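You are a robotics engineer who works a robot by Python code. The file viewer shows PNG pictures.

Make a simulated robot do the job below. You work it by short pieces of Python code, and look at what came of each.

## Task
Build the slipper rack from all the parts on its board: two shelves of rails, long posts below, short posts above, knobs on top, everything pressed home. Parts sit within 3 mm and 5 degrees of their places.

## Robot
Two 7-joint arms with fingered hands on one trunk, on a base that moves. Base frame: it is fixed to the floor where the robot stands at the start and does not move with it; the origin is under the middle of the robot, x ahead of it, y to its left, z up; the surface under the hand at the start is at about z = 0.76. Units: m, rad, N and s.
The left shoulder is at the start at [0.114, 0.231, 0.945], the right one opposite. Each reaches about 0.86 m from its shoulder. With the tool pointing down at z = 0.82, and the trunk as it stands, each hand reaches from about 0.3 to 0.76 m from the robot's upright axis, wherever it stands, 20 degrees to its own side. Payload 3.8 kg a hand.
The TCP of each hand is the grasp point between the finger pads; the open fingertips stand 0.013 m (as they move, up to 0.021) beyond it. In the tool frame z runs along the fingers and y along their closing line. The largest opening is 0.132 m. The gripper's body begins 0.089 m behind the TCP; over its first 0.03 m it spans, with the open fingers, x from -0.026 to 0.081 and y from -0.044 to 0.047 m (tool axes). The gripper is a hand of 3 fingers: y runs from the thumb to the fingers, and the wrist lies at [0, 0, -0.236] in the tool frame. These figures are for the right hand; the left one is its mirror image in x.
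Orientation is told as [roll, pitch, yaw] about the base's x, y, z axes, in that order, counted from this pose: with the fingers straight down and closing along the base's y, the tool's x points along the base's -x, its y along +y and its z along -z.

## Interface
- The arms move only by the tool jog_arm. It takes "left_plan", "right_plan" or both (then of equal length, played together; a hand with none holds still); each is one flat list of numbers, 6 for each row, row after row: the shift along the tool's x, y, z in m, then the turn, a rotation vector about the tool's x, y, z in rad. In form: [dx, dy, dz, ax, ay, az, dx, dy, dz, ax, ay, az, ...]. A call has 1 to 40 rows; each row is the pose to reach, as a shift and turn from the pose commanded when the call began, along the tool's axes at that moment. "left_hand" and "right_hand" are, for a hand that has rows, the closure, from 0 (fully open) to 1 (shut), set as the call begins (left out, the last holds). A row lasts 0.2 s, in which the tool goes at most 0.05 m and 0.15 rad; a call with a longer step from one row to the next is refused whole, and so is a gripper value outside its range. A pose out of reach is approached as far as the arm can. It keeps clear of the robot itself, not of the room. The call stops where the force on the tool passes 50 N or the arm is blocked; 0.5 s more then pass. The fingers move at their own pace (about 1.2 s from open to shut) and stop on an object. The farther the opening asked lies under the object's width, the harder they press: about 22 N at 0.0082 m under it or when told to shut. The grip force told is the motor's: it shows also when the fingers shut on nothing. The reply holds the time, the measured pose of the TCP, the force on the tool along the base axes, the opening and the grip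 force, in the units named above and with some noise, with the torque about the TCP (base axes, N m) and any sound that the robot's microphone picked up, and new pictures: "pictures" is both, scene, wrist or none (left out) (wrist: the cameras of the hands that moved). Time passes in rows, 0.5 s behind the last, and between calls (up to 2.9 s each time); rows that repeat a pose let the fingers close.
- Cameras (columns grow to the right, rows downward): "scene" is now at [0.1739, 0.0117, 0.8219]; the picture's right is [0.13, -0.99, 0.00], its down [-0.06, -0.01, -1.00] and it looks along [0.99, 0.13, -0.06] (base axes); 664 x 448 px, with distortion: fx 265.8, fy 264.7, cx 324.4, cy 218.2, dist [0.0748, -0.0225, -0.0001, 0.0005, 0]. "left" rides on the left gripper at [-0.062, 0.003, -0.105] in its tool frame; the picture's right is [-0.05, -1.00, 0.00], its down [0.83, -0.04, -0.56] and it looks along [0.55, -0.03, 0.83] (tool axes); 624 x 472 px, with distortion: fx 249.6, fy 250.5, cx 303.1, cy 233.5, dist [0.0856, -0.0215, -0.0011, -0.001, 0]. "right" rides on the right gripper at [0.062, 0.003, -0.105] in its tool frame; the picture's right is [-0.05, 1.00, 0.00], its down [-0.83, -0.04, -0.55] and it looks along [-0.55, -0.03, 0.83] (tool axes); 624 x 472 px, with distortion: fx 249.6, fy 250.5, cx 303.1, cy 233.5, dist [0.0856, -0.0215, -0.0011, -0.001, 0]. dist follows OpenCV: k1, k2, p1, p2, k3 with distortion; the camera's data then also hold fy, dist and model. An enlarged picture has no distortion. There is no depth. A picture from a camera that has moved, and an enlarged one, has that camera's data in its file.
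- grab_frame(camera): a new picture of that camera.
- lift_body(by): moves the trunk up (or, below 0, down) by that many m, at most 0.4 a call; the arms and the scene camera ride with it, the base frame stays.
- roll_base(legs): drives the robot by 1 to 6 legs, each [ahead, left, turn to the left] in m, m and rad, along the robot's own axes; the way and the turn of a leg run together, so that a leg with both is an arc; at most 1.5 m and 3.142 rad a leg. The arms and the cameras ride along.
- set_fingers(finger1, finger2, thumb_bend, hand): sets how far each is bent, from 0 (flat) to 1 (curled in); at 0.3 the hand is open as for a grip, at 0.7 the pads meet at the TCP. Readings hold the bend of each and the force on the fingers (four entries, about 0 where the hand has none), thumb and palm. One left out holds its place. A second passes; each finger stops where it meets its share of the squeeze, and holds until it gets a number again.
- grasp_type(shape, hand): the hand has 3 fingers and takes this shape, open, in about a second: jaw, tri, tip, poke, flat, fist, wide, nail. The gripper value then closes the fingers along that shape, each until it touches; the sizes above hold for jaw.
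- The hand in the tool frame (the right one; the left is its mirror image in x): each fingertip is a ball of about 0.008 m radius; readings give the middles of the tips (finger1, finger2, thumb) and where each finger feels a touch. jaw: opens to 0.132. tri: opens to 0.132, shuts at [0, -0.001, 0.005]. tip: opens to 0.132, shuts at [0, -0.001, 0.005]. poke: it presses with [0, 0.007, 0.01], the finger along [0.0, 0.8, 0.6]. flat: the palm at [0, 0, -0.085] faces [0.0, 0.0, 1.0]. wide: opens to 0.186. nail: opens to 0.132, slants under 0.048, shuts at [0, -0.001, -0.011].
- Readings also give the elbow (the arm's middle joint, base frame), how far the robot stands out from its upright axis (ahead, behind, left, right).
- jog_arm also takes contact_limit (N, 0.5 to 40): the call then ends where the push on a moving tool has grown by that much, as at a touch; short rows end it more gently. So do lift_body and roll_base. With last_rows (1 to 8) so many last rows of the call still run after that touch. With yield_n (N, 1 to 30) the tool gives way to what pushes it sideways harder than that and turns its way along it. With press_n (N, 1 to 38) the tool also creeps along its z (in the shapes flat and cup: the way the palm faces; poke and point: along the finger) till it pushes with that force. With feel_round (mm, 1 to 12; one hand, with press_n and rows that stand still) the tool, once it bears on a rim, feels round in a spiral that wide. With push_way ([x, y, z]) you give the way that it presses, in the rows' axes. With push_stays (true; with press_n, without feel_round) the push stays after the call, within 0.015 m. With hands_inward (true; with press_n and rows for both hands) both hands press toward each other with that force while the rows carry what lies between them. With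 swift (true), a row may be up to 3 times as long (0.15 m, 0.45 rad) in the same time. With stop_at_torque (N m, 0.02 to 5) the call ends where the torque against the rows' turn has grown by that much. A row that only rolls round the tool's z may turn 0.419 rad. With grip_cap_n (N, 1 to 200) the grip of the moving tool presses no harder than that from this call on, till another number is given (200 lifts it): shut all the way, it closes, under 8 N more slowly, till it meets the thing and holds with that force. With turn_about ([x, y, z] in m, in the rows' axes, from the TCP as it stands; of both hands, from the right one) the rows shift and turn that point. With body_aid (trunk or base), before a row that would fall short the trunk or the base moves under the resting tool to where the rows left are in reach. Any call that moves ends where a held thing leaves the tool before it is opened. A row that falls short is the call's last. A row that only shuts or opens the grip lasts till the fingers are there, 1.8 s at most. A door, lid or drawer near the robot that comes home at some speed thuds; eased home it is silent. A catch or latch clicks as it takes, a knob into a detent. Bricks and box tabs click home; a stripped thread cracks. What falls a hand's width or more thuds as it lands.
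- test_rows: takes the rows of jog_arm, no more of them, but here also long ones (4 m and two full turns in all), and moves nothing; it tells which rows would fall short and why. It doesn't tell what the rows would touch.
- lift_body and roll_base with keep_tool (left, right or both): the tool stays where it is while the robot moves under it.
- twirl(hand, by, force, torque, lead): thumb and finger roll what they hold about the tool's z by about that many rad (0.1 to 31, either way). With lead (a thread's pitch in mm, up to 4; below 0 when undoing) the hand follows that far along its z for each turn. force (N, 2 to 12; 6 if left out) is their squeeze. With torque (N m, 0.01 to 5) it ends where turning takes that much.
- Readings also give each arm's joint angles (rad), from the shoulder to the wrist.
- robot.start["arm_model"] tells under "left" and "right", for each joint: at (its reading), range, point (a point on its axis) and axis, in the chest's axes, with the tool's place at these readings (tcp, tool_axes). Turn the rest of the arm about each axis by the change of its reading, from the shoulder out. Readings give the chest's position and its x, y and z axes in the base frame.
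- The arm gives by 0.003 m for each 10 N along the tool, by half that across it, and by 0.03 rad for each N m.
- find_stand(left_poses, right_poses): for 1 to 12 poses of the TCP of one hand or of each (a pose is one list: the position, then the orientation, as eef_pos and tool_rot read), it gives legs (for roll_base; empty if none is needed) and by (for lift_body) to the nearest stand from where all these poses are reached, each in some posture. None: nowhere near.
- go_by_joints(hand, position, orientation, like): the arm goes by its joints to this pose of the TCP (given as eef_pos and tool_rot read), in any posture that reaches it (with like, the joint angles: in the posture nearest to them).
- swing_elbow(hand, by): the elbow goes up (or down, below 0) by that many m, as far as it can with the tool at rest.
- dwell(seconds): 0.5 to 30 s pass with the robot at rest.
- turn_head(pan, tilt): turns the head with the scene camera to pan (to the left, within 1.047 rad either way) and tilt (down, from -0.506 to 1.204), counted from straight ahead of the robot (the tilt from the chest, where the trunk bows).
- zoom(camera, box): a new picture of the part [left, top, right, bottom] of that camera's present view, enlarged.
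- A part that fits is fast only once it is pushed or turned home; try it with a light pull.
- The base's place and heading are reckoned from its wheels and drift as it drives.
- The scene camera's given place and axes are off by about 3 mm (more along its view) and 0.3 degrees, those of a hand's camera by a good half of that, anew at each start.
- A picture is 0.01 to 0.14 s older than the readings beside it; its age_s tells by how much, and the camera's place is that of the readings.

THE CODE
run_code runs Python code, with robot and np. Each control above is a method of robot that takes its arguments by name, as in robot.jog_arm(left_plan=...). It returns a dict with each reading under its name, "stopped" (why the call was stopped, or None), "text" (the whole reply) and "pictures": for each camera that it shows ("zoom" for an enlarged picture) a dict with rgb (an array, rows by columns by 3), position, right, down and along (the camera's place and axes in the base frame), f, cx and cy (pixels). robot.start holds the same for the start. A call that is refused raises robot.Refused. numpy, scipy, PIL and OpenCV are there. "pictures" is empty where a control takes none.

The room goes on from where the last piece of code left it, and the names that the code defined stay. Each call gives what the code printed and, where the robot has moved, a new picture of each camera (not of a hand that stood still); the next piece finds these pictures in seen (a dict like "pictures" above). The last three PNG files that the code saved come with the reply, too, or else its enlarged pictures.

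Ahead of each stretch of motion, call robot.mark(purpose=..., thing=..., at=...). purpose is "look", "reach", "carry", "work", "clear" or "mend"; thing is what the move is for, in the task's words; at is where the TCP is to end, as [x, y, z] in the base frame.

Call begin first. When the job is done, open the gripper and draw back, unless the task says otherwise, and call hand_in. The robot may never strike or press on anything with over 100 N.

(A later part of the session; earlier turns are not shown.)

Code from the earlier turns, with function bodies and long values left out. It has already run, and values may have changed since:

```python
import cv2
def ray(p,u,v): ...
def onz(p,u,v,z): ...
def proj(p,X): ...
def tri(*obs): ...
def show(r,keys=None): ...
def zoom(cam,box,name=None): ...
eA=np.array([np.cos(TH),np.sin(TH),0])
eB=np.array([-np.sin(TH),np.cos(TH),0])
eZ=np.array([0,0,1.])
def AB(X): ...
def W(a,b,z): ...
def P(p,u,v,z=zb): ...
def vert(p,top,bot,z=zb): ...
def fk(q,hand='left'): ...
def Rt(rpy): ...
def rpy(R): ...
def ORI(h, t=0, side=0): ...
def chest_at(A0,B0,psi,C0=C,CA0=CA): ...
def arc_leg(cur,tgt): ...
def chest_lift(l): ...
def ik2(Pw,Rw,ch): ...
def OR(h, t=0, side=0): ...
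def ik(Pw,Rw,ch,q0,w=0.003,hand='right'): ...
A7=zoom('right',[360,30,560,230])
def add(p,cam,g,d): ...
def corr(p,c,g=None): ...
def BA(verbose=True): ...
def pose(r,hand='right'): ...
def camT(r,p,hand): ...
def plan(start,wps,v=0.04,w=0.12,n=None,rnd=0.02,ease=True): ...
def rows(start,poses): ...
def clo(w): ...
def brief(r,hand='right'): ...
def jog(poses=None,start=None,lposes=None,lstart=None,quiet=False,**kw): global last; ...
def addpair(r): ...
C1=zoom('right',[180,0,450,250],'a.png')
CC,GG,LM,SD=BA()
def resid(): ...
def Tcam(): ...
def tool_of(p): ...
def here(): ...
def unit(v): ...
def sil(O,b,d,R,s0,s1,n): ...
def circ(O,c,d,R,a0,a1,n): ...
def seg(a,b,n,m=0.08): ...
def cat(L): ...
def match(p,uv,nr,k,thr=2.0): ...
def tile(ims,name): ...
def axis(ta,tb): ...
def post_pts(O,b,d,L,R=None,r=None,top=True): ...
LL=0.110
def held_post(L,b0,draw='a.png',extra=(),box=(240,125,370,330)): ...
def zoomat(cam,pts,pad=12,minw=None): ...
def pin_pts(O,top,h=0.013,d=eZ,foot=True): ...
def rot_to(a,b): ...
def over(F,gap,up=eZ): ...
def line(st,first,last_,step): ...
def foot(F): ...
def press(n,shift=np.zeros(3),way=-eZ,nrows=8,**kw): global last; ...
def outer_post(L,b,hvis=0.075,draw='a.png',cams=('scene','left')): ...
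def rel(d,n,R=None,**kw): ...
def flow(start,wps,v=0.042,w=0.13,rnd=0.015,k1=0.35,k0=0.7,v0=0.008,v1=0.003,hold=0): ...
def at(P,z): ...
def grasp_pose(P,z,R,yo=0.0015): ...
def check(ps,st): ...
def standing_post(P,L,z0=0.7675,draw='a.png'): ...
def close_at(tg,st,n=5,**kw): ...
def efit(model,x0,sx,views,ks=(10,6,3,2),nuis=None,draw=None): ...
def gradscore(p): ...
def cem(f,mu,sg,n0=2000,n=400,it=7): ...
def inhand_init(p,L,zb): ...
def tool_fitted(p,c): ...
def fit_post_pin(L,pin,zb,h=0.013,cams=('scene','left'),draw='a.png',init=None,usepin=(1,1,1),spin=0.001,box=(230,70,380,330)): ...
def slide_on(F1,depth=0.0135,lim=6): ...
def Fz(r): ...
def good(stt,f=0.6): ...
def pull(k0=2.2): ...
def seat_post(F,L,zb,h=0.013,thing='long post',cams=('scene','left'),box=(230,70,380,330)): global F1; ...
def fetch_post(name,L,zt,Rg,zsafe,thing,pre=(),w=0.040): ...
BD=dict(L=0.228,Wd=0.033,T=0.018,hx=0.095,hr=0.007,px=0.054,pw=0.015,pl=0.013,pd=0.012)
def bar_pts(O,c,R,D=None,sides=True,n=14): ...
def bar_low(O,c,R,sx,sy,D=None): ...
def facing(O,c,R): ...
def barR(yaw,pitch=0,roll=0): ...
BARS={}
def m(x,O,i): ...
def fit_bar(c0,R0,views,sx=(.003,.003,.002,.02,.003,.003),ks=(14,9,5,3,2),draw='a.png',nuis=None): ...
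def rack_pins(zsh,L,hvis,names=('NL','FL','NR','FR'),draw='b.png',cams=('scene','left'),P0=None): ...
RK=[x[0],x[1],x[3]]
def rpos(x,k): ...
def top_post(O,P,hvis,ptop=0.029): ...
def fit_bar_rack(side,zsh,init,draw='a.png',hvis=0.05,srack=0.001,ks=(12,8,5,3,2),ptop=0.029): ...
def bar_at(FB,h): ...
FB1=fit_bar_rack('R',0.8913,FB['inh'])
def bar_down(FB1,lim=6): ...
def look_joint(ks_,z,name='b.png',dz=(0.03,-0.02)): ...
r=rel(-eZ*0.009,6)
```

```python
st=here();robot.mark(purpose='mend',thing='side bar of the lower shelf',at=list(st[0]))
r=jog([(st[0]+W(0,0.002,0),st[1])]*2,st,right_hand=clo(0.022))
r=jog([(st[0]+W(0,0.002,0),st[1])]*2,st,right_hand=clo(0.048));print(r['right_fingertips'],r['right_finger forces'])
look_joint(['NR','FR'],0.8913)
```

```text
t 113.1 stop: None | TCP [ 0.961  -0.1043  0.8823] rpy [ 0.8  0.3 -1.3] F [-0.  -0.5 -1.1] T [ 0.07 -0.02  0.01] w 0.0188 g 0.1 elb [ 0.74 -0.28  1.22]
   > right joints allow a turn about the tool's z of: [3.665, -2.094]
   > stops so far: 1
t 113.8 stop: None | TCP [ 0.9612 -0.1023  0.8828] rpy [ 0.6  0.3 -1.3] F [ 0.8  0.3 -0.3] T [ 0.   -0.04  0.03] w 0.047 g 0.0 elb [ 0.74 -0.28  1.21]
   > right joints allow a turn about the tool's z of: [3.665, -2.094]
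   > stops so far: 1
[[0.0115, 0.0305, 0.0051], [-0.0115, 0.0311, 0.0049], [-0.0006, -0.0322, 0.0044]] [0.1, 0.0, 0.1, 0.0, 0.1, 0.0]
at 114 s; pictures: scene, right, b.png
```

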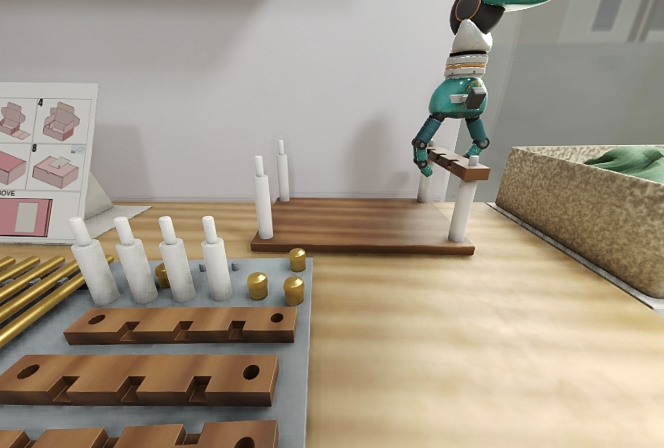

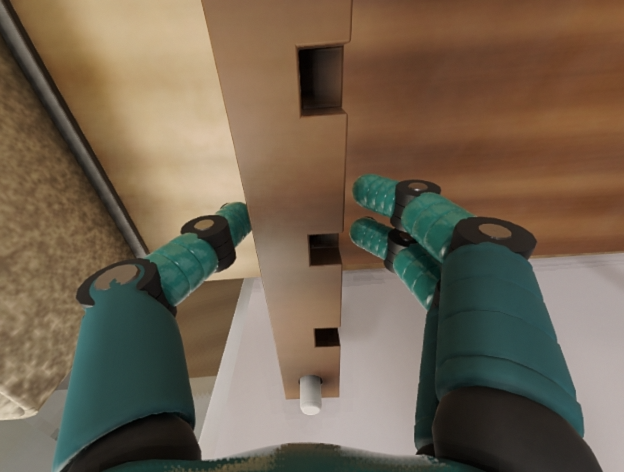

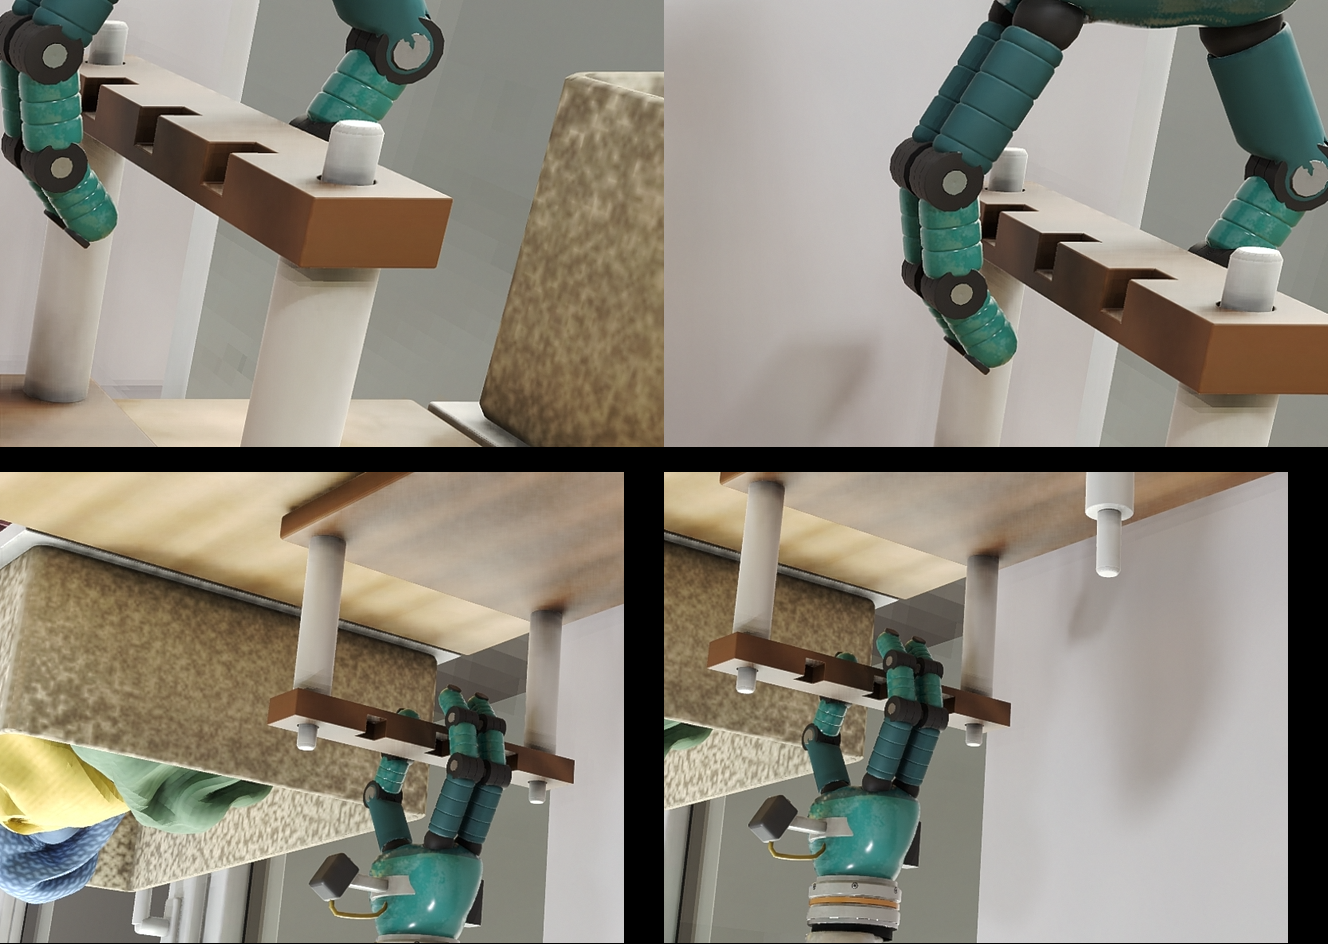

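```python
st=here();x0r=np.r_[RK[0],RK[1],0.8905,RK[2]];cR=(rpos(x0r,'NR')+rpos(x0r,'FR'))/2;Rp=OR(np.degrees(RK[2]))
top=0.9085
robot.mark(purpose='work',thing='side bar of the lower shelf',at=list(at(cR,top+0.013)))
r=jog(flow(st,[(at(cR,top+0.022)-0.001*eB,Rp)],v=0.03,k1=0.7),st)
st=here();r=jog([(at(cR,top+h)-0.001*eB,Rp) for h in(0.022,0.021,0.019,0.016)],st,right_hand=1.0);print(r['right_fingertips'])
r=press(37,nrows=10);print(r['right_fingertips'])
look_joint(['NR','FR'],0.8913)
```

```text
t 115.0 stop: None | TCP [ 0.9607 -0.1048  0.9281] rpy [ 0.2  0.3 -0.7] F [0.1 0.3 0.1] T [-0.   -0.02  0.  ] w 0.047 g 0.0 elb [ 0.73 -0.29  1.23]
   > right joints allow a turn about the tool's z of: [3.665, -2.094]
   > stops so far: 1
t 116.3 stop: None | TCP [ 0.9582 -0.1045  0.9249] rpy [-0.3 -0.2 -0.1] F [ 0.3 -1.3  1.2] T [ 0.01  0.04 -0.02] w 0.0141 g 0.0 elb [ 0.73 -0.29  1.23]
   > right joints allow a turn about the tool's z of: [3.665, -2.094]
   > stops so far: 1
[[0.0116, 0.0168, 0.0053], [-0.0116, 0.0168, 0.0046], [-0.0002, -0.0153, 0.0053]]
t 118.5 stop: None | TCP [ 0.9583 -0.0956  0.9163] rpy [ 1.  -1.  -0.4] F [-0.6 10.4 36.7] T [ 0.16  0.13 -0.14] w 0.0114 g 21.8 elb [ 0.73 -0.28  1.22]
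   > right joints allow a turn about the tool's z of: [3.665, -2.094]
   > stops so far: 1
   mean F [0.11, 5.08, 25.94] moved mm [-0.4  9.6 -9.4] fingers [28.3, 26.7, 0.0, 0.0, 0.0, 0.0]
[[0.012, 0.0101, -0.0001], [-0.0118, -0.0027, -0.0024], [-0.0001, -0.0022, -0.002]]
at 119 s; pictures: scene, right, b.png
```

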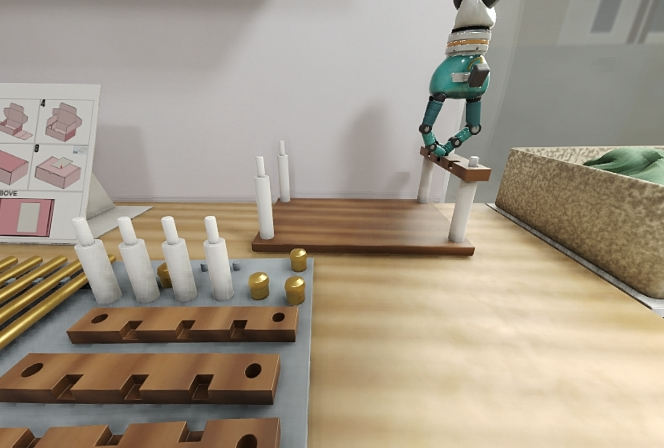

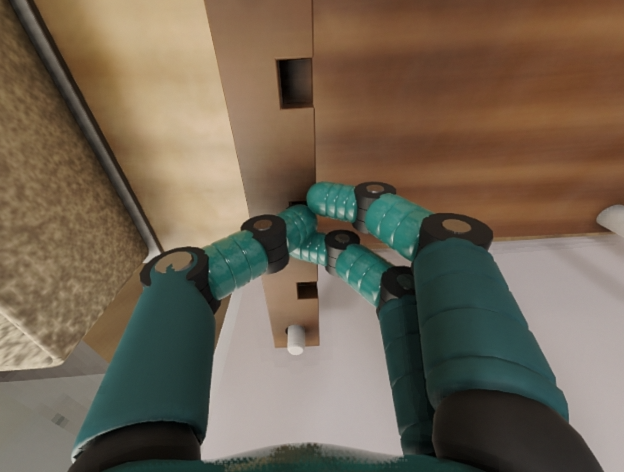

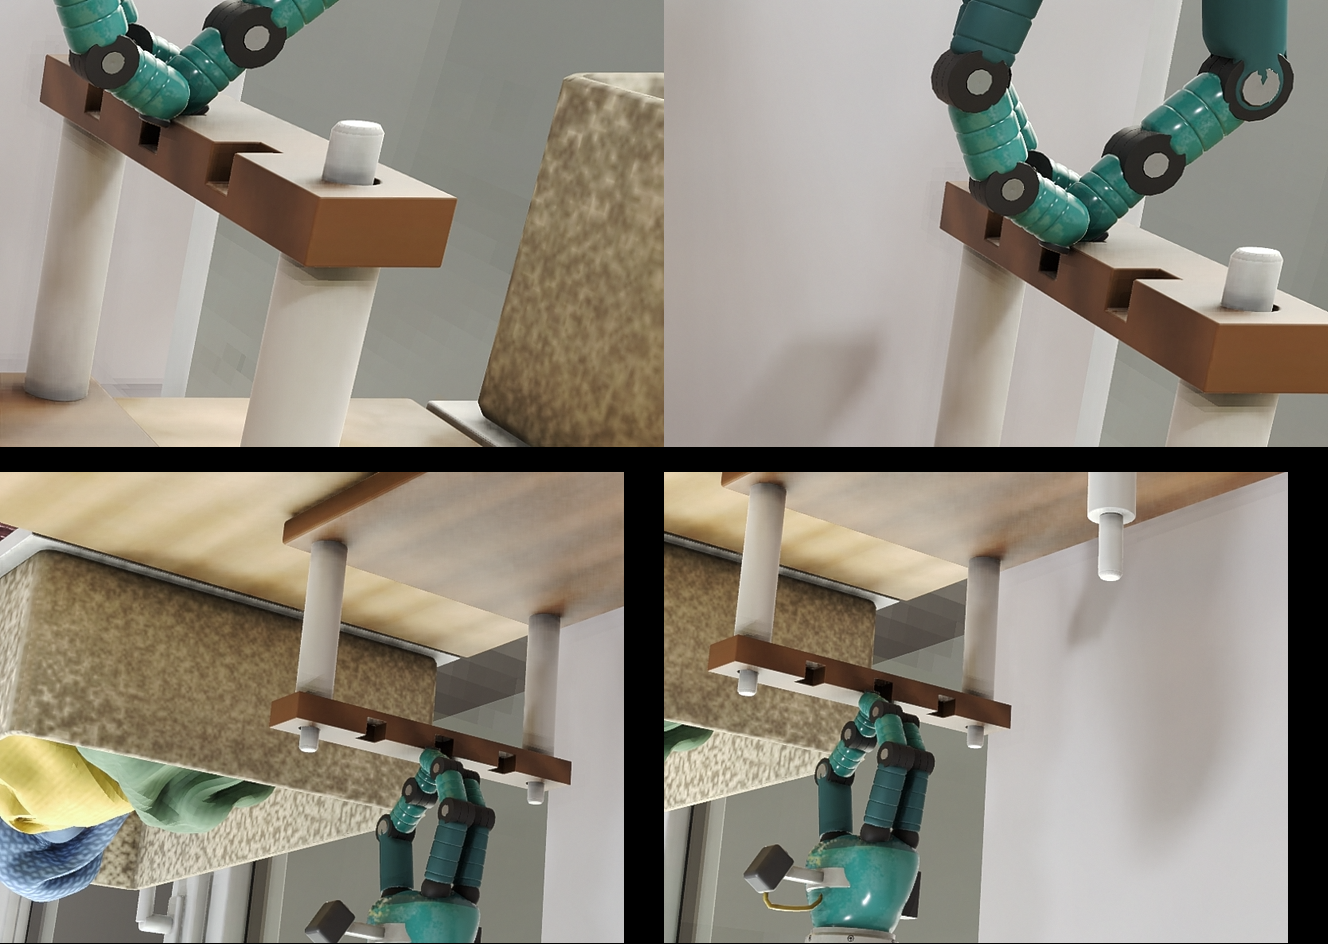

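```python
robot.mark(purpose='clear',thing='side bar of the lower shelf',at=list(at(cR,0.95)))
st=here();r=jog([(st[0]+eZ*h,st[1]) for h in(0.008,0.02,0.035,0.052)],st)
c2,y2=BARS[2];Rg=OR(np.degrees(y2)+180);g=(at(c2,0.815)+Rg@np.array([0.0275,0.003,0]),Rg)
st=here();ps=flow(st,[(at(st[0],0.975),st[1]),(W(0.76,0.11,0.975),OR(45)),(at(g[0],0.94),Rg),g],rnd=0.025,v0=0.02);print(len(ps));check(ps,st)
robot.mark(purpose='reach',thing='side bar of the lower shelf',at=list(at(g[0],0.7825)))
r=jog(ps,st,right_hand=clo(0.043));addpair(r);print(r['right_fingertips'])
p=zoom('right',[170,0,450,380]);cb,Rb,cs=fit_bar(c2,barR(y2),[(p,'right')],nuis=(1e-6,1e-6),ks=(20,12,7,4,2))
t,R=tool_of(p);print('bar in tool',R.T@(cb-t))
x,SH=rack_pins(0.8913,LL,0.04,names=('NL','FL'),draw='b.png')
```

```text
t 119.4 stop: stopped in row 3 (right hand): the held thing left the tool; the commanded pose is now the measured one | TCP [ 0.9602 -0.0962  0.9174] rpy [ 1.  -0.5 -0.5] F [-2.   2.8  3.5] T [ 0.06  0.02 -0.05] w 0.0069 g 21.6 elb [ 0.73 -0.28  1.22]
   > right joints allow a turn about the tool's z of: [3.665, -2.094]
   > stops so far: 1
   > stopped in row 3 (right hand): the held thing left the tool; the commanded pose is now the measured one
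22
t 124.7 stop: None | TCP [0.5463 0.233  0.8098] rpy [ 0.   0.3 92.9] F [-0.1 -0.6  0.6] T [ 0.01  0.01 -0.02] w 0.0426 g 0.1 elb [0.78 0.05 1.08]
   > right joints allow a turn about the tool's z of: [3.84, -2.443]
   > stops so far: 1
[[0.0115, 0.0287, 0.0054], [-0.0117, 0.0288, 0.0051], [-0.0006, -0.032, 0.0047]]
bar [0.5489 0.2634 0.7863] yaw -87.33 pitch,roll [ 0.03 -0.01] ['107/113']
bar in tool [-0.0297 -0.0045  0.0237]
rack [ 0.9619  0.0617  0.8912 -0.0083] [0.0012 0.0009 0.0008 0.0011] ['39/49', '38/49', '48/49', '48/49']
at 125 s; pictures: scene, right, a.png, b.png
```

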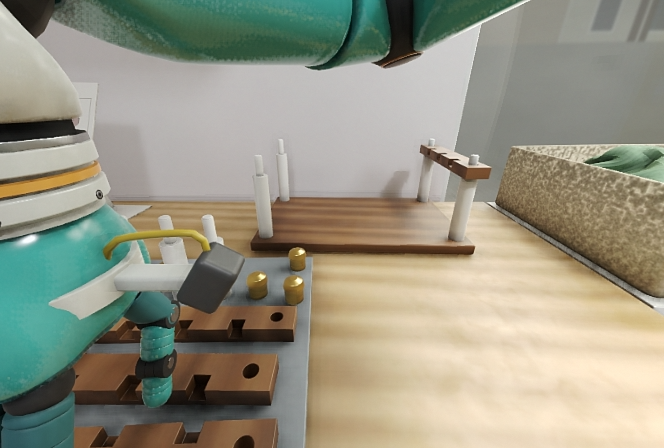

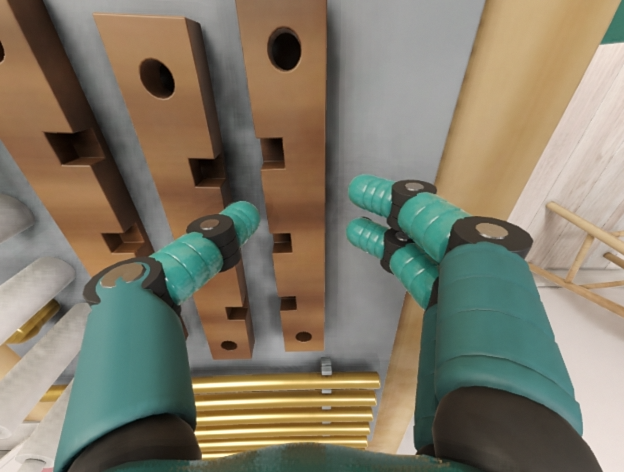

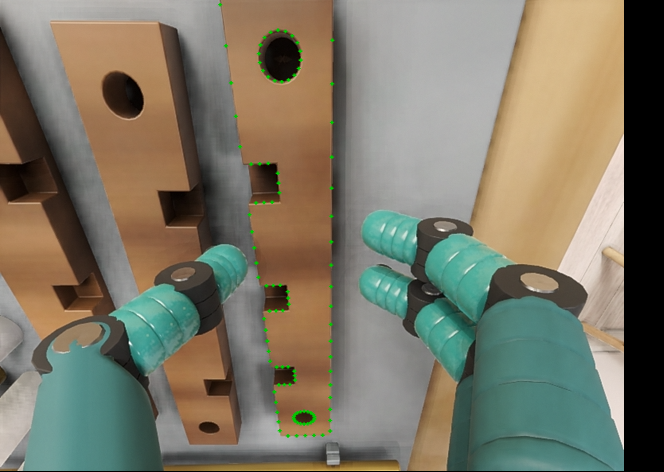

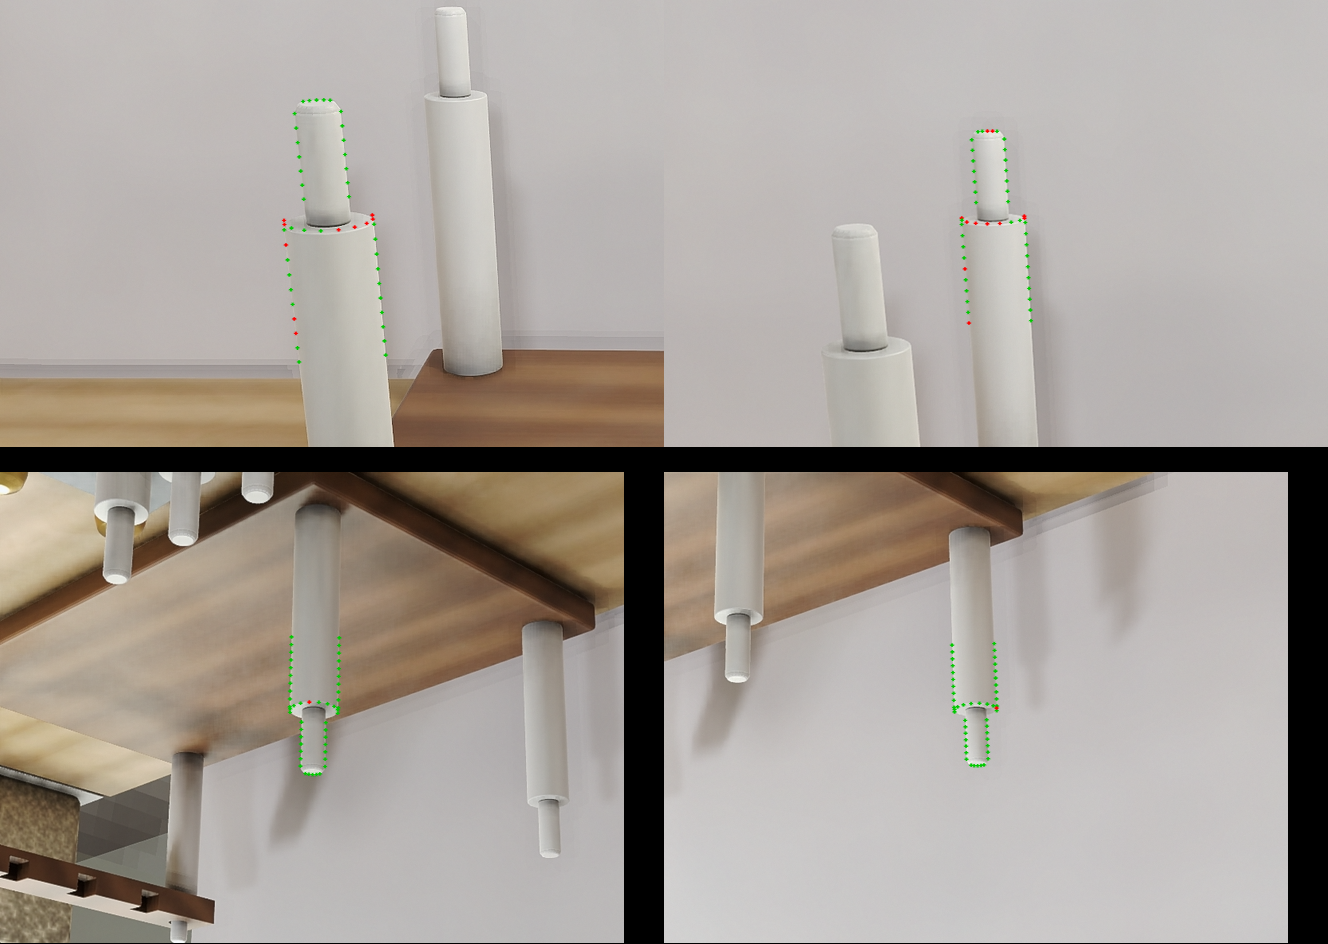

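```python
def take_bar(cb,Rb,st,xo=0.0,yo=0.003,dz=0.002,tilt=0):
    t,R=st;ex=Rb[:,0]*np.sign(Rb[:,0]@-R[:,0]);h=np.degrees(np.arctan2(ex@eB,ex@eA));Rn=OR(h,tilt)
    tips=cb-ex*xo+Rn[:,1]*yo-(dz+0.005)*eZ;tg=(tips-Rn[:,2]*0.005,Rn)
    r=jog(flow(st,[tg],v=0.008,v1=0.002),st,contact_limit=6);addpair(r)
    p=zoom('right',[170,0,450,380]);cb,Rb,cs=fit_bar(cb,Rb,[(p,'right')],nuis=(1e-6,1e-6),draw='c.png')
    t,R=tool_of(p);e=R.T@(cb-t);print('bar in tool',e,r['right_finger forces'])
    tz=cb[2]-(t+R[:,2]*0.005)[2]
    if not(0.004<tz<0.011): raise RuntimeError('height %f'%tz)
    r=close_at((t+R[:,1]*(e[1]-0.001)*0.7,R),(t,R),n=5);addpair(r)
    return (np.array([e[0],0.0015,e[2]]),R.T@Rb)
inh=take_bar(cb,Rb,(t,R),xo=0.0275)
x0r=np.r_[RK[0],RK[1],0.8913,RK[2]];cL=(rpos(x0r,'NL')+rpos(x0r,'FL'))/2
def bar_tool(c,Rg,inh): Rn=Rg@inh[1].T;return c-Rn@inh[0],Rn
Rg=barR(RK[2]+np.pi);tg=bar_tool(cL+(BD['T']+0.045)*eZ,Rg,inh);st=here()
ps=flow(st,[(at(st[0],0.83),st[1]),(W(0.60,0.235,0.965),OR(85)),(W(0.76,0.23,0.972),OR(40)),(at(tg[0],0.972)+W(-0.03,0,0),OR(3)),tg],hold=1,rnd=0.018);print(len(ps));check(ps,st)
robot.mark(purpose='carry',thing='side bar of the lower shelf',at=list(at(tg[0],0.907)))
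r=jog(ps,st);addpair(r)
FB=fit_bar_rack('L',0.8913,inh);print(FB['inh'])
```

```text
t 126.4 stop: None | TCP [0.5483 0.2355 0.7838] rpy [ 0.1 -0.2 92.5] F [-0.3  0.2 -0.1] T [-0.01  0.01 -0.02] w 0.0426 g 0.1 elb [0.78 0.05 1.07]
   > right joints allow a turn about the tool's z of: [3.84, -2.443]
   > stops so far: 1
bar [0.5486 0.2631 0.787 ] yaw -87.46 pitch,roll [ 0.01 -0.02] ['97/113']
bar in tool [-0.0272 -0.0018 -0.0021] [0.0, 0.0, 0.0, 0.1, 0.2, 0.1]
t 127.7 stop: None | TCP [0.5486 0.2359 0.7833] rpy [ 0.1 -0.2 92.4] F [-0.4 -0.9 -0.2] T [ 0.01 -0.03  0.04] w 0.0297 g 21.8 elb [0.78 0.05 1.06]
   > right joints allow a turn about the tool's z of: [3.84, -2.443]
   > stops so far: 1
   tips [[0.012, 0.0217, 0.0056], [-0.0117, 0.0216, 0.0052], [0.0005, -0.0234, 0.0037]] [10.1, 10.5, 0.0, 0.0, 20.6, 0.0]
23
t 132.4 stop: None | TCP [0.9351 0.2247 0.9511] rpy [ 0.  -0.3 -0.2] F [-0.8 -1.3 -1.8] T [-0.    0.03  0.  ] w 0.0297 g 22.3 elb [ 0.81 -0.04  1.16]
   > right joints allow a turn about the tool's z of: [3.316, -2.618]
   > stops so far: 1
bar [0.9637 0.2261 0.9525] yaw 179.63 pitch,roll [0.61 1.64] ['86/113']
hole(bottom)-shoulder mm: near [-0.37 -0.54 44.64] far [-0.38  0.03 42.39] roll 1.07 ['90/113', '124/152', '204/243'] hand err [ 1.4 -0.2  0.2]
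  rack [ 0.961   0.0612  0.8914 -0.0083] sd mm [0.71 0.63 0.62]
(array([-0.0277,  0.0008, -0.0023]), array([[ 0.9999,  0.0013, -0.0145],
       [ 0.0016, -0.9998,  0.0175],
       [-0.0145, -0.0175, -0.9997]]))
at 132 s; pictures: scene, right, c.png, a.png
```

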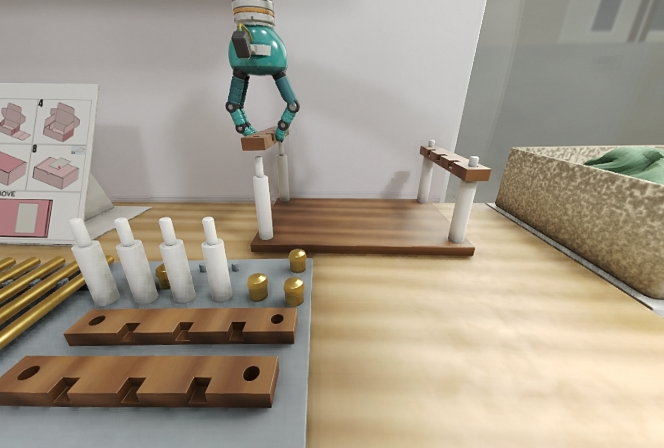

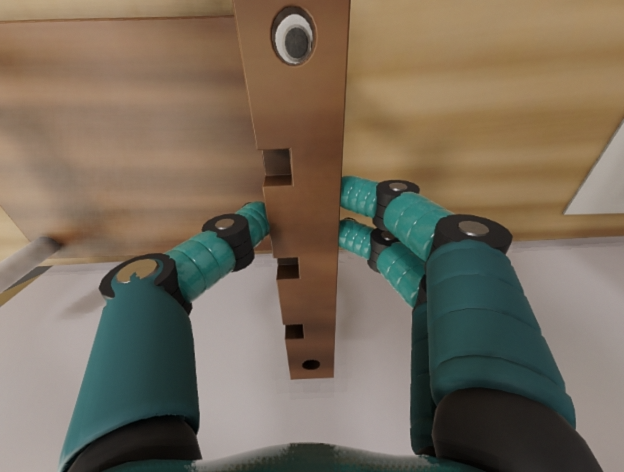

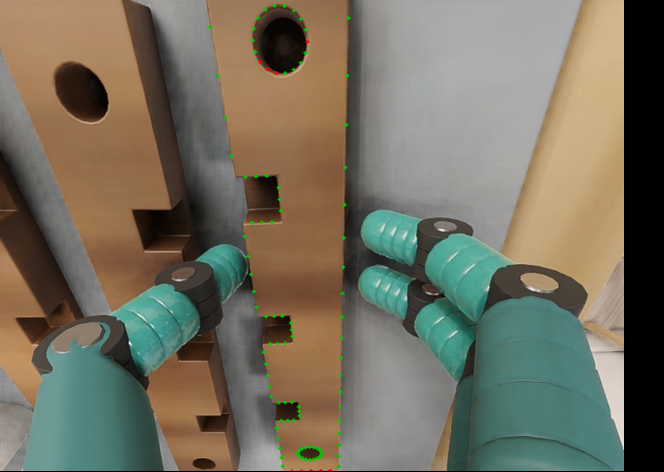

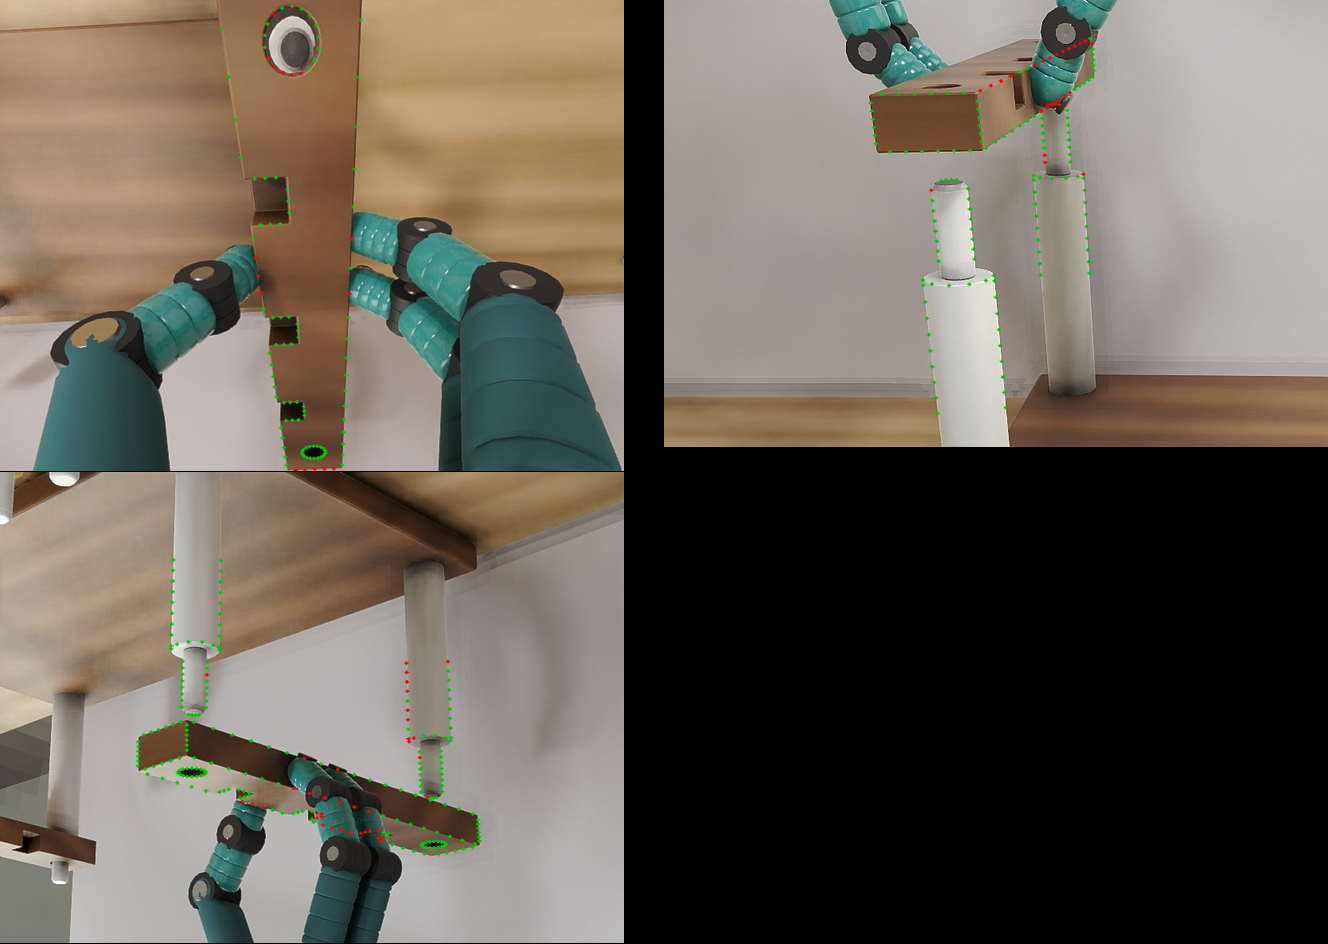

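```python
robot.mark(purpose='work',thing='side bar of the lower shelf',at=list(bar_at(FB,0)[0]))
def bar_down(FB1,lim=6,pre=()):
    hs=list(pre)+[0.035,0.033,0.031,0.029,0.026,0.022,0.018,0.014,0.010,0.006,0.003,0.001,-0.001]
    return jog([bar_at(FB1,h) for h in hs],FB1['tool'],contact_limit=lim)
r=bar_down(FB,pre=(0.041,0.038));addpair(r)
if here()[0][2]<bar_at(FB,0.004)[0][2]: r=press(13,nrows=5)
look_joint(['NL','FL'],0.8913)
```

```text
t 135.8 stop: None | TCP [0.9366 0.2247 0.9058] rpy [ 1.  -0.7 -0.7] F [-1.2 -0.5  0.2] T [ 0.01 -0.04  0.  ] w 0.0295 g 22.6 elb [ 0.81 -0.05  1.14]
   > right joints allow a turn about the tool's z of: [3.316, -2.618]
   > stops so far: 1
t 137.0 stop: None | TCP [0.9368 0.2268 0.9049] rpy [ 1.1 -1.  -0.8] F [-2.7 -1.7 12.5] T [-0.15  0.03  0.03] w 0.03 g 22.3 elb [ 0.81 -0.05  1.15]
   > right joints allow a turn about the tool's z of: [3.316, -2.618]
   > stops so far: 1
   mean F [-2.56, -0.33, 8.85] moved mm [1.3 1.2 0.1] fingers [11.1, 10.9, 0.0, 0.0, 23.9, 0.0]
at 137 s; pictures: scene, right, b.png
```

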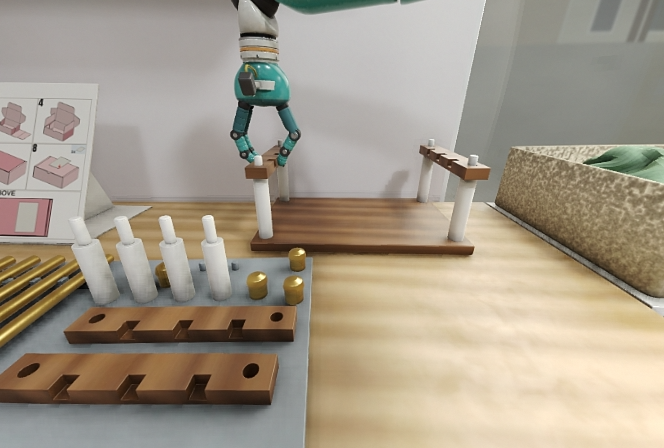

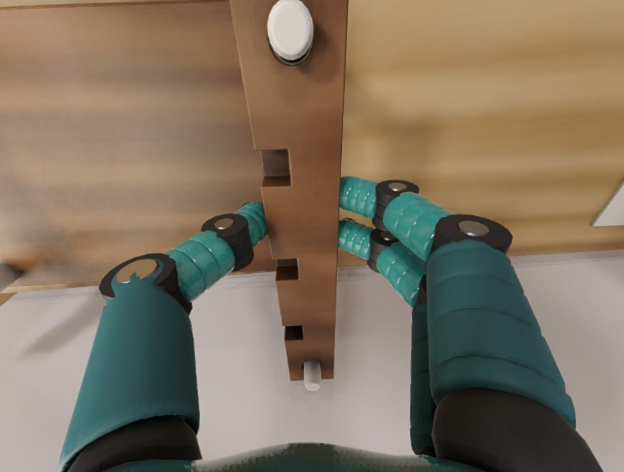

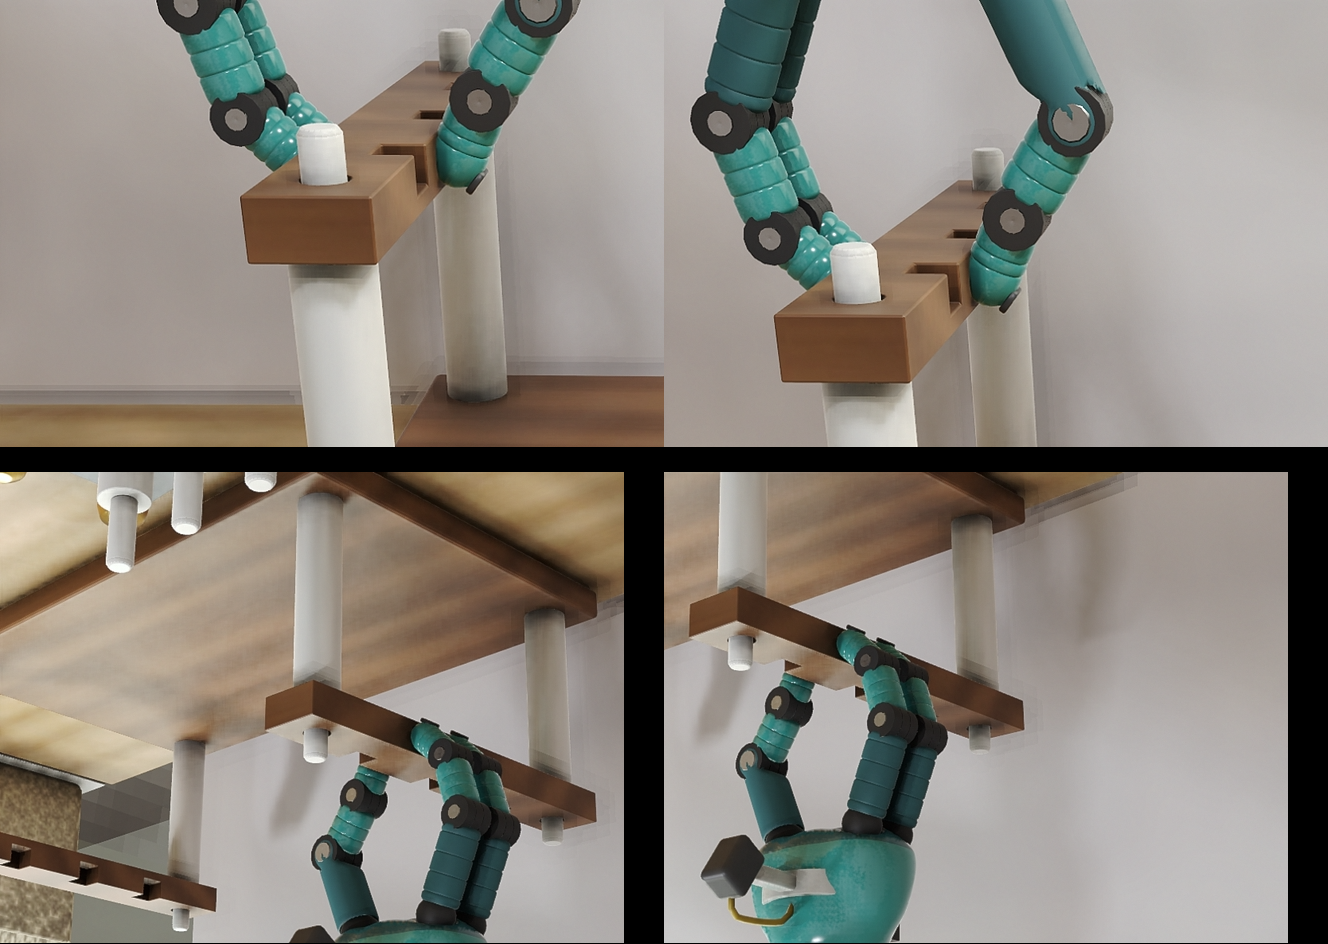

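```python
RR_,RL=0.006,0.320
def rail_pts(O,c,d,L=None,r=None,n=30,ends=(1,1)):
    L=L or RL;r=r or RR_;out=[sil(O,c,d,r,-L/2+0.004,L/2-0.004,n)]
    for s_,on in zip((-1,1),ends):
        if not on: continue
        e=c+s_*(L/2-0.0004)*d
        # the end's outline: the half that is a silhouette
        out.append(circ(O,e,d,r-0.0003,*((110,250) if s_*((O-e)@d)>0 else (-70,70)),7))
    return cat(out)
def dirv(yaw,pitch=0): return np.cos(pitch)*(np.cos(yaw)*eA+np.sin(yaw)*eB)+np.sin(pitch)*eZ
Pl1=zoom('left',[205,0,330,95]);Pl2=zoom('left',[320,55,445,160])
print([AB(onz(corr(A7,CC['right']),u,v,0.781)) for u,v in [(396,30),(421,64),(445,97),(467,128),(489,156),(509,184),(117,374),(139,395),(162,413),(184,431),(206,446)]])
V=[(A7,'right'),(Pl1,'left'),(Pl2,'left'),(C1,'right')][:3]
yaw0=np.radians(2.0);c0=W(0.631,0.432,0.781)
def railc(x,i): return W(*x[:3])+i*x[4]*dirv(x[3]+np.pi/2)
def m(x,O,i): return cat([rail_pts(O,railc(x,k),dirv(x[3]),x[5],x[6],n=14) for k in range(6)])
x,sd,stt,cs=efit(m,np.r_[AB(c0),yaw0,0.034,0.320,0.006],[.004,.004,.002,.02,.001,.005,.0005],V,ks=(9,6,4,3,2),draw='a.png')
print(x,sd,stt)
```

```text
[array([0.4705, 0.4263, 0.781 ]), array([0.4689, 0.4609, 0.781 ]), array([0.4674, 0.496 , 0.781 ]), array([0.4662, 0.5303, 0.781 ]), array([0.464 , 0.5642, 0.781 ]), array([0.4627, 0.5982, 0.781 ]), array([0.7881, 0.4783, 0.781 ]), array([0.7891, 0.513 , 0.781 ]), array([0.7873, 0.5471, 0.781 ]), array([0.7861, 0.5817, 0.781 ]), array([0.7825, 0.6145, 0.781 ])]
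[0.6315 0.4347 0.782  0.0445 0.034  0.3208 0.0049] [0.0016 0.0015 0.0016 0.0025 0.0001 0.0011 0.0001] ['225/252', '44/252', '81/252']
at 137 s; pictures: a.png
```

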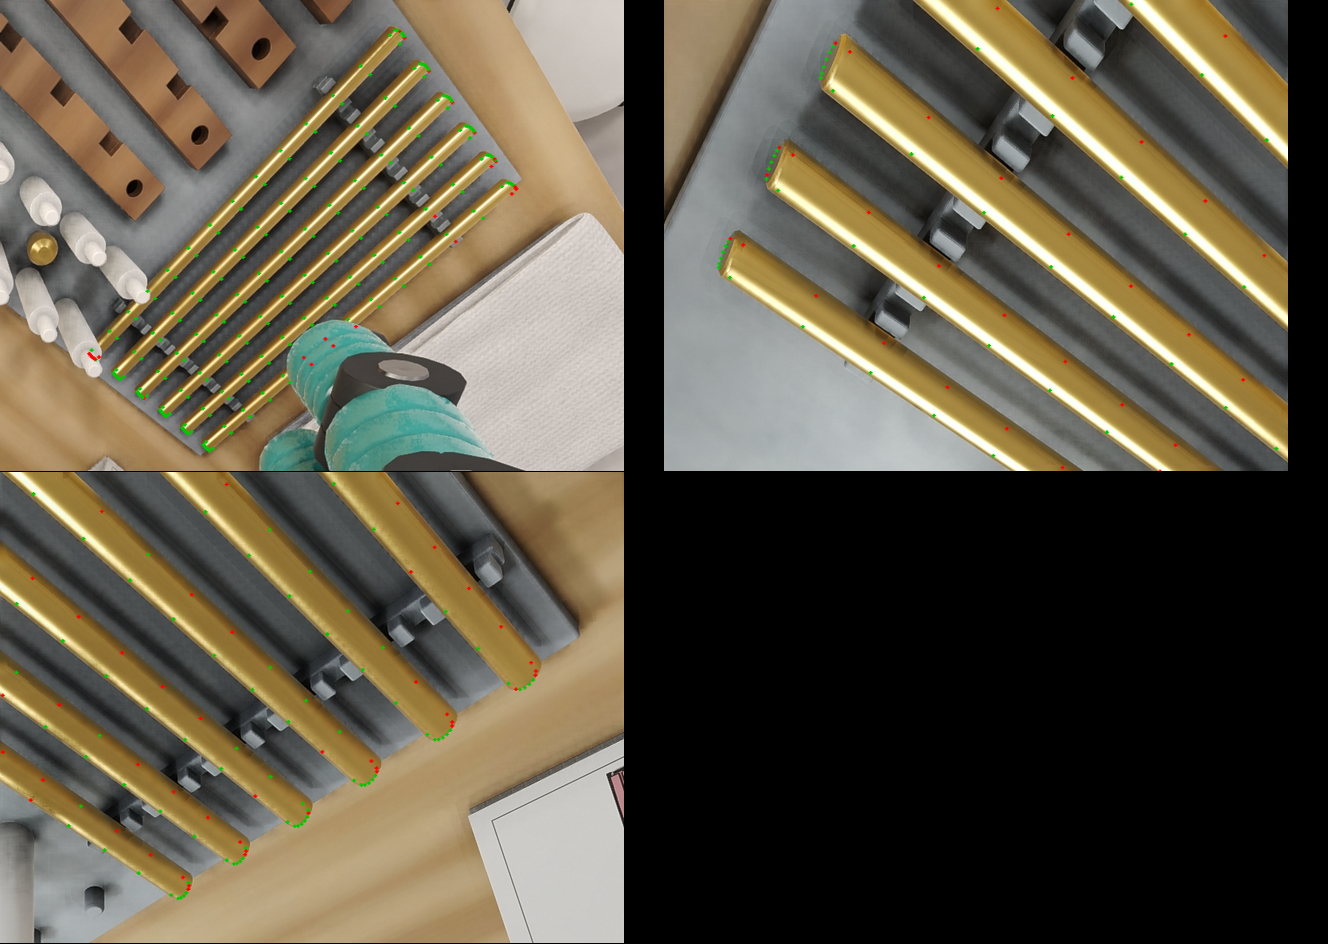

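```python
def goldpic(p):
    I=p['rgb'].astype(np.float32);R,G,B=I[...,0],I[...,1],I[...,2]
    sat=(R-B)/(R+8);g=np.clip((sat-0.15)/0.25,0,1);g=np.maximum(g,np.clip((R-200)/25,0,1)*np.clip((R-B+6)/10,0,1))
    g=cv2.morphologyEx(g,cv2.MORPH_CLOSE,np.ones((5,5),np.uint8))
    q={k:v for k,v in p.items() if k!='_f'};q['_f']=np.repeat(cv2.GaussianBlur(g*120,(0,0),0.8)[...,None],3,2);return q
Vg=[(goldpic(p),c) for p,c in V]
x,sd,stt,cs=efit(m,np.r_[x[:6],0.006],[.004,.004,.002,.02,.001,.005,.0005],Vg,ks=(9,6,4,3,2),draw='a.png')
print(x,sd,stt);XR=x.copy()
```

```text
[0.6323 0.4348 0.7826 0.0468 0.034  0.3199 0.0069] [0.0016 0.0015 0.0016 0.0025 0.0001 0.0011 0.    ] ['181/252', '62/252', '117/252']
at 137 s; pictures: a.png
```

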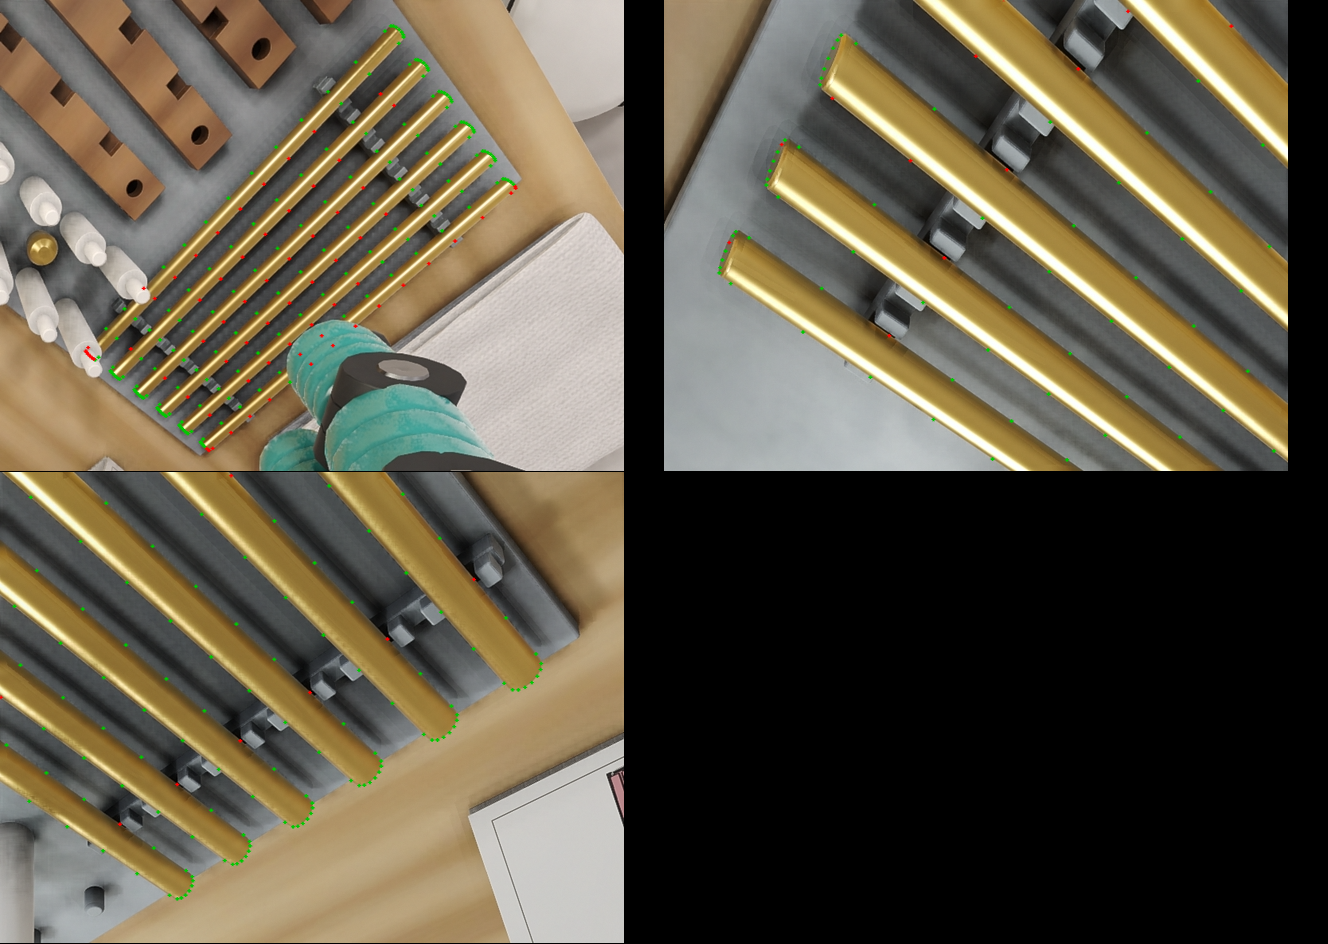

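```python
RR_,RL=0.0065,0.320
RAILS=[railc(XR,k) for k in range(6)];RYAW=XR[3]
def rail_grasp(c,yaw,side,up=0.002,yo=0.0):
    R=OR(np.degrees(yaw),0,side);return c+up*eZ-R@np.array([0,yo,0.005]),R
st=here();g=rail_grasp(RAILS[0],RYAW,12);print(AB(g[1][:,2]))
hov=(g[0]+0.028*eZ,g[1]);st0=(st[0]-0.007*eZ,st[1])
robot.mark(purpose='clear',thing='side bar of the lower shelf',at=list(at(st[0],0.96)))
r=jog([(st0[0]+0.006*eZ,st[1]),st,(st[0]+0.012*eZ,st[1]),(st[0]+0.035*eZ,st[1])],st0,right_hand=clo(0.046))
st=here();ps=flow(st,[(at(st[0],0.965),st[1]),(at(hov[0],0.94)+W(0.02,0,0),g[1]),hov],rnd=0.02,v0=0.02,hold=1);print(len(ps));check(ps+[g],st)
robot.mark(purpose='reach',thing='rail',at=list(g[0]))
r=jog(ps,st,right_hand=clo(0.022));addpair(r);print(r['right_fingertips'])
def fit_lying(k,n=2,draw='a.png',c0=None):
    p=zoom('right',[170,0,450,440]);c0=RAILS[k] if c0 is None else c0
    def m(x,O,i):
        return cat([rail_pts(O,W(*x[:3]),dirv(x[3]),r=RR_+0.0002,n=40,ends=(0,1))]+([sil(O,W(*x[:3])+0.034*dirv(x[3]+np.pi/2),dirv(x[3]),RR_+0.0002,-0.06,0.15,20)] if n>1 else []))
    x,sd,stt,cs=efit(m,np.r_[AB(c0),RYAW],[.003,.003,.002,.01],[(goldpic(p),'right')],ks=(14,9,5,3,2),draw=draw,nuis=(1e-6,1e-6))
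    t,R=tool_of(p);print('rail',x,sd,stt,'in tool',R.T@(W(*x[:3])-t));return W(*x[:3]),x[3],(t,R)
cr,yr,st=fit_lying(0)
```

```text
[-0.0097  0.2077 -0.9781]
t 138.3 stop: None | TCP [0.9365 0.2237 0.9392] rpy [ 1.1 -0.9 -0.8] F [0.8 0.1 0.5] T [-0.01 -0.    0.  ] w 0.0455 g 0.1 elb [ 0.81 -0.05  1.16]
   > right joints allow a turn about the tool's z of: [3.316, -2.618]
   > stops so far: 1
17
t 142.0 stop: None | TCP [0.632  0.4368 0.817 ] rpy [12.  -0.3  2.5] F [-0.3  0.9  0.2] T [-0.   -0.02  0.  ] w 0.0234 g 0.0 elb [0.74 0.11 1.09]
   > right joints allow a turn about the tool's z of: [2.618, -3.316]
   > stops so far: 1
[[0.0125, 0.0191, 0.0043], [-0.012, 0.0179, 0.005], [0.0004, -0.0205, 0.0035]]
rail [0.6322 0.436  0.7839 0.0434] [0.003  0.0002 0.0006 0.0013] ['64/127'] in tool [-0.0002 -0.0083  0.0325]
at 142 s; pictures: scene, right, a.png
```

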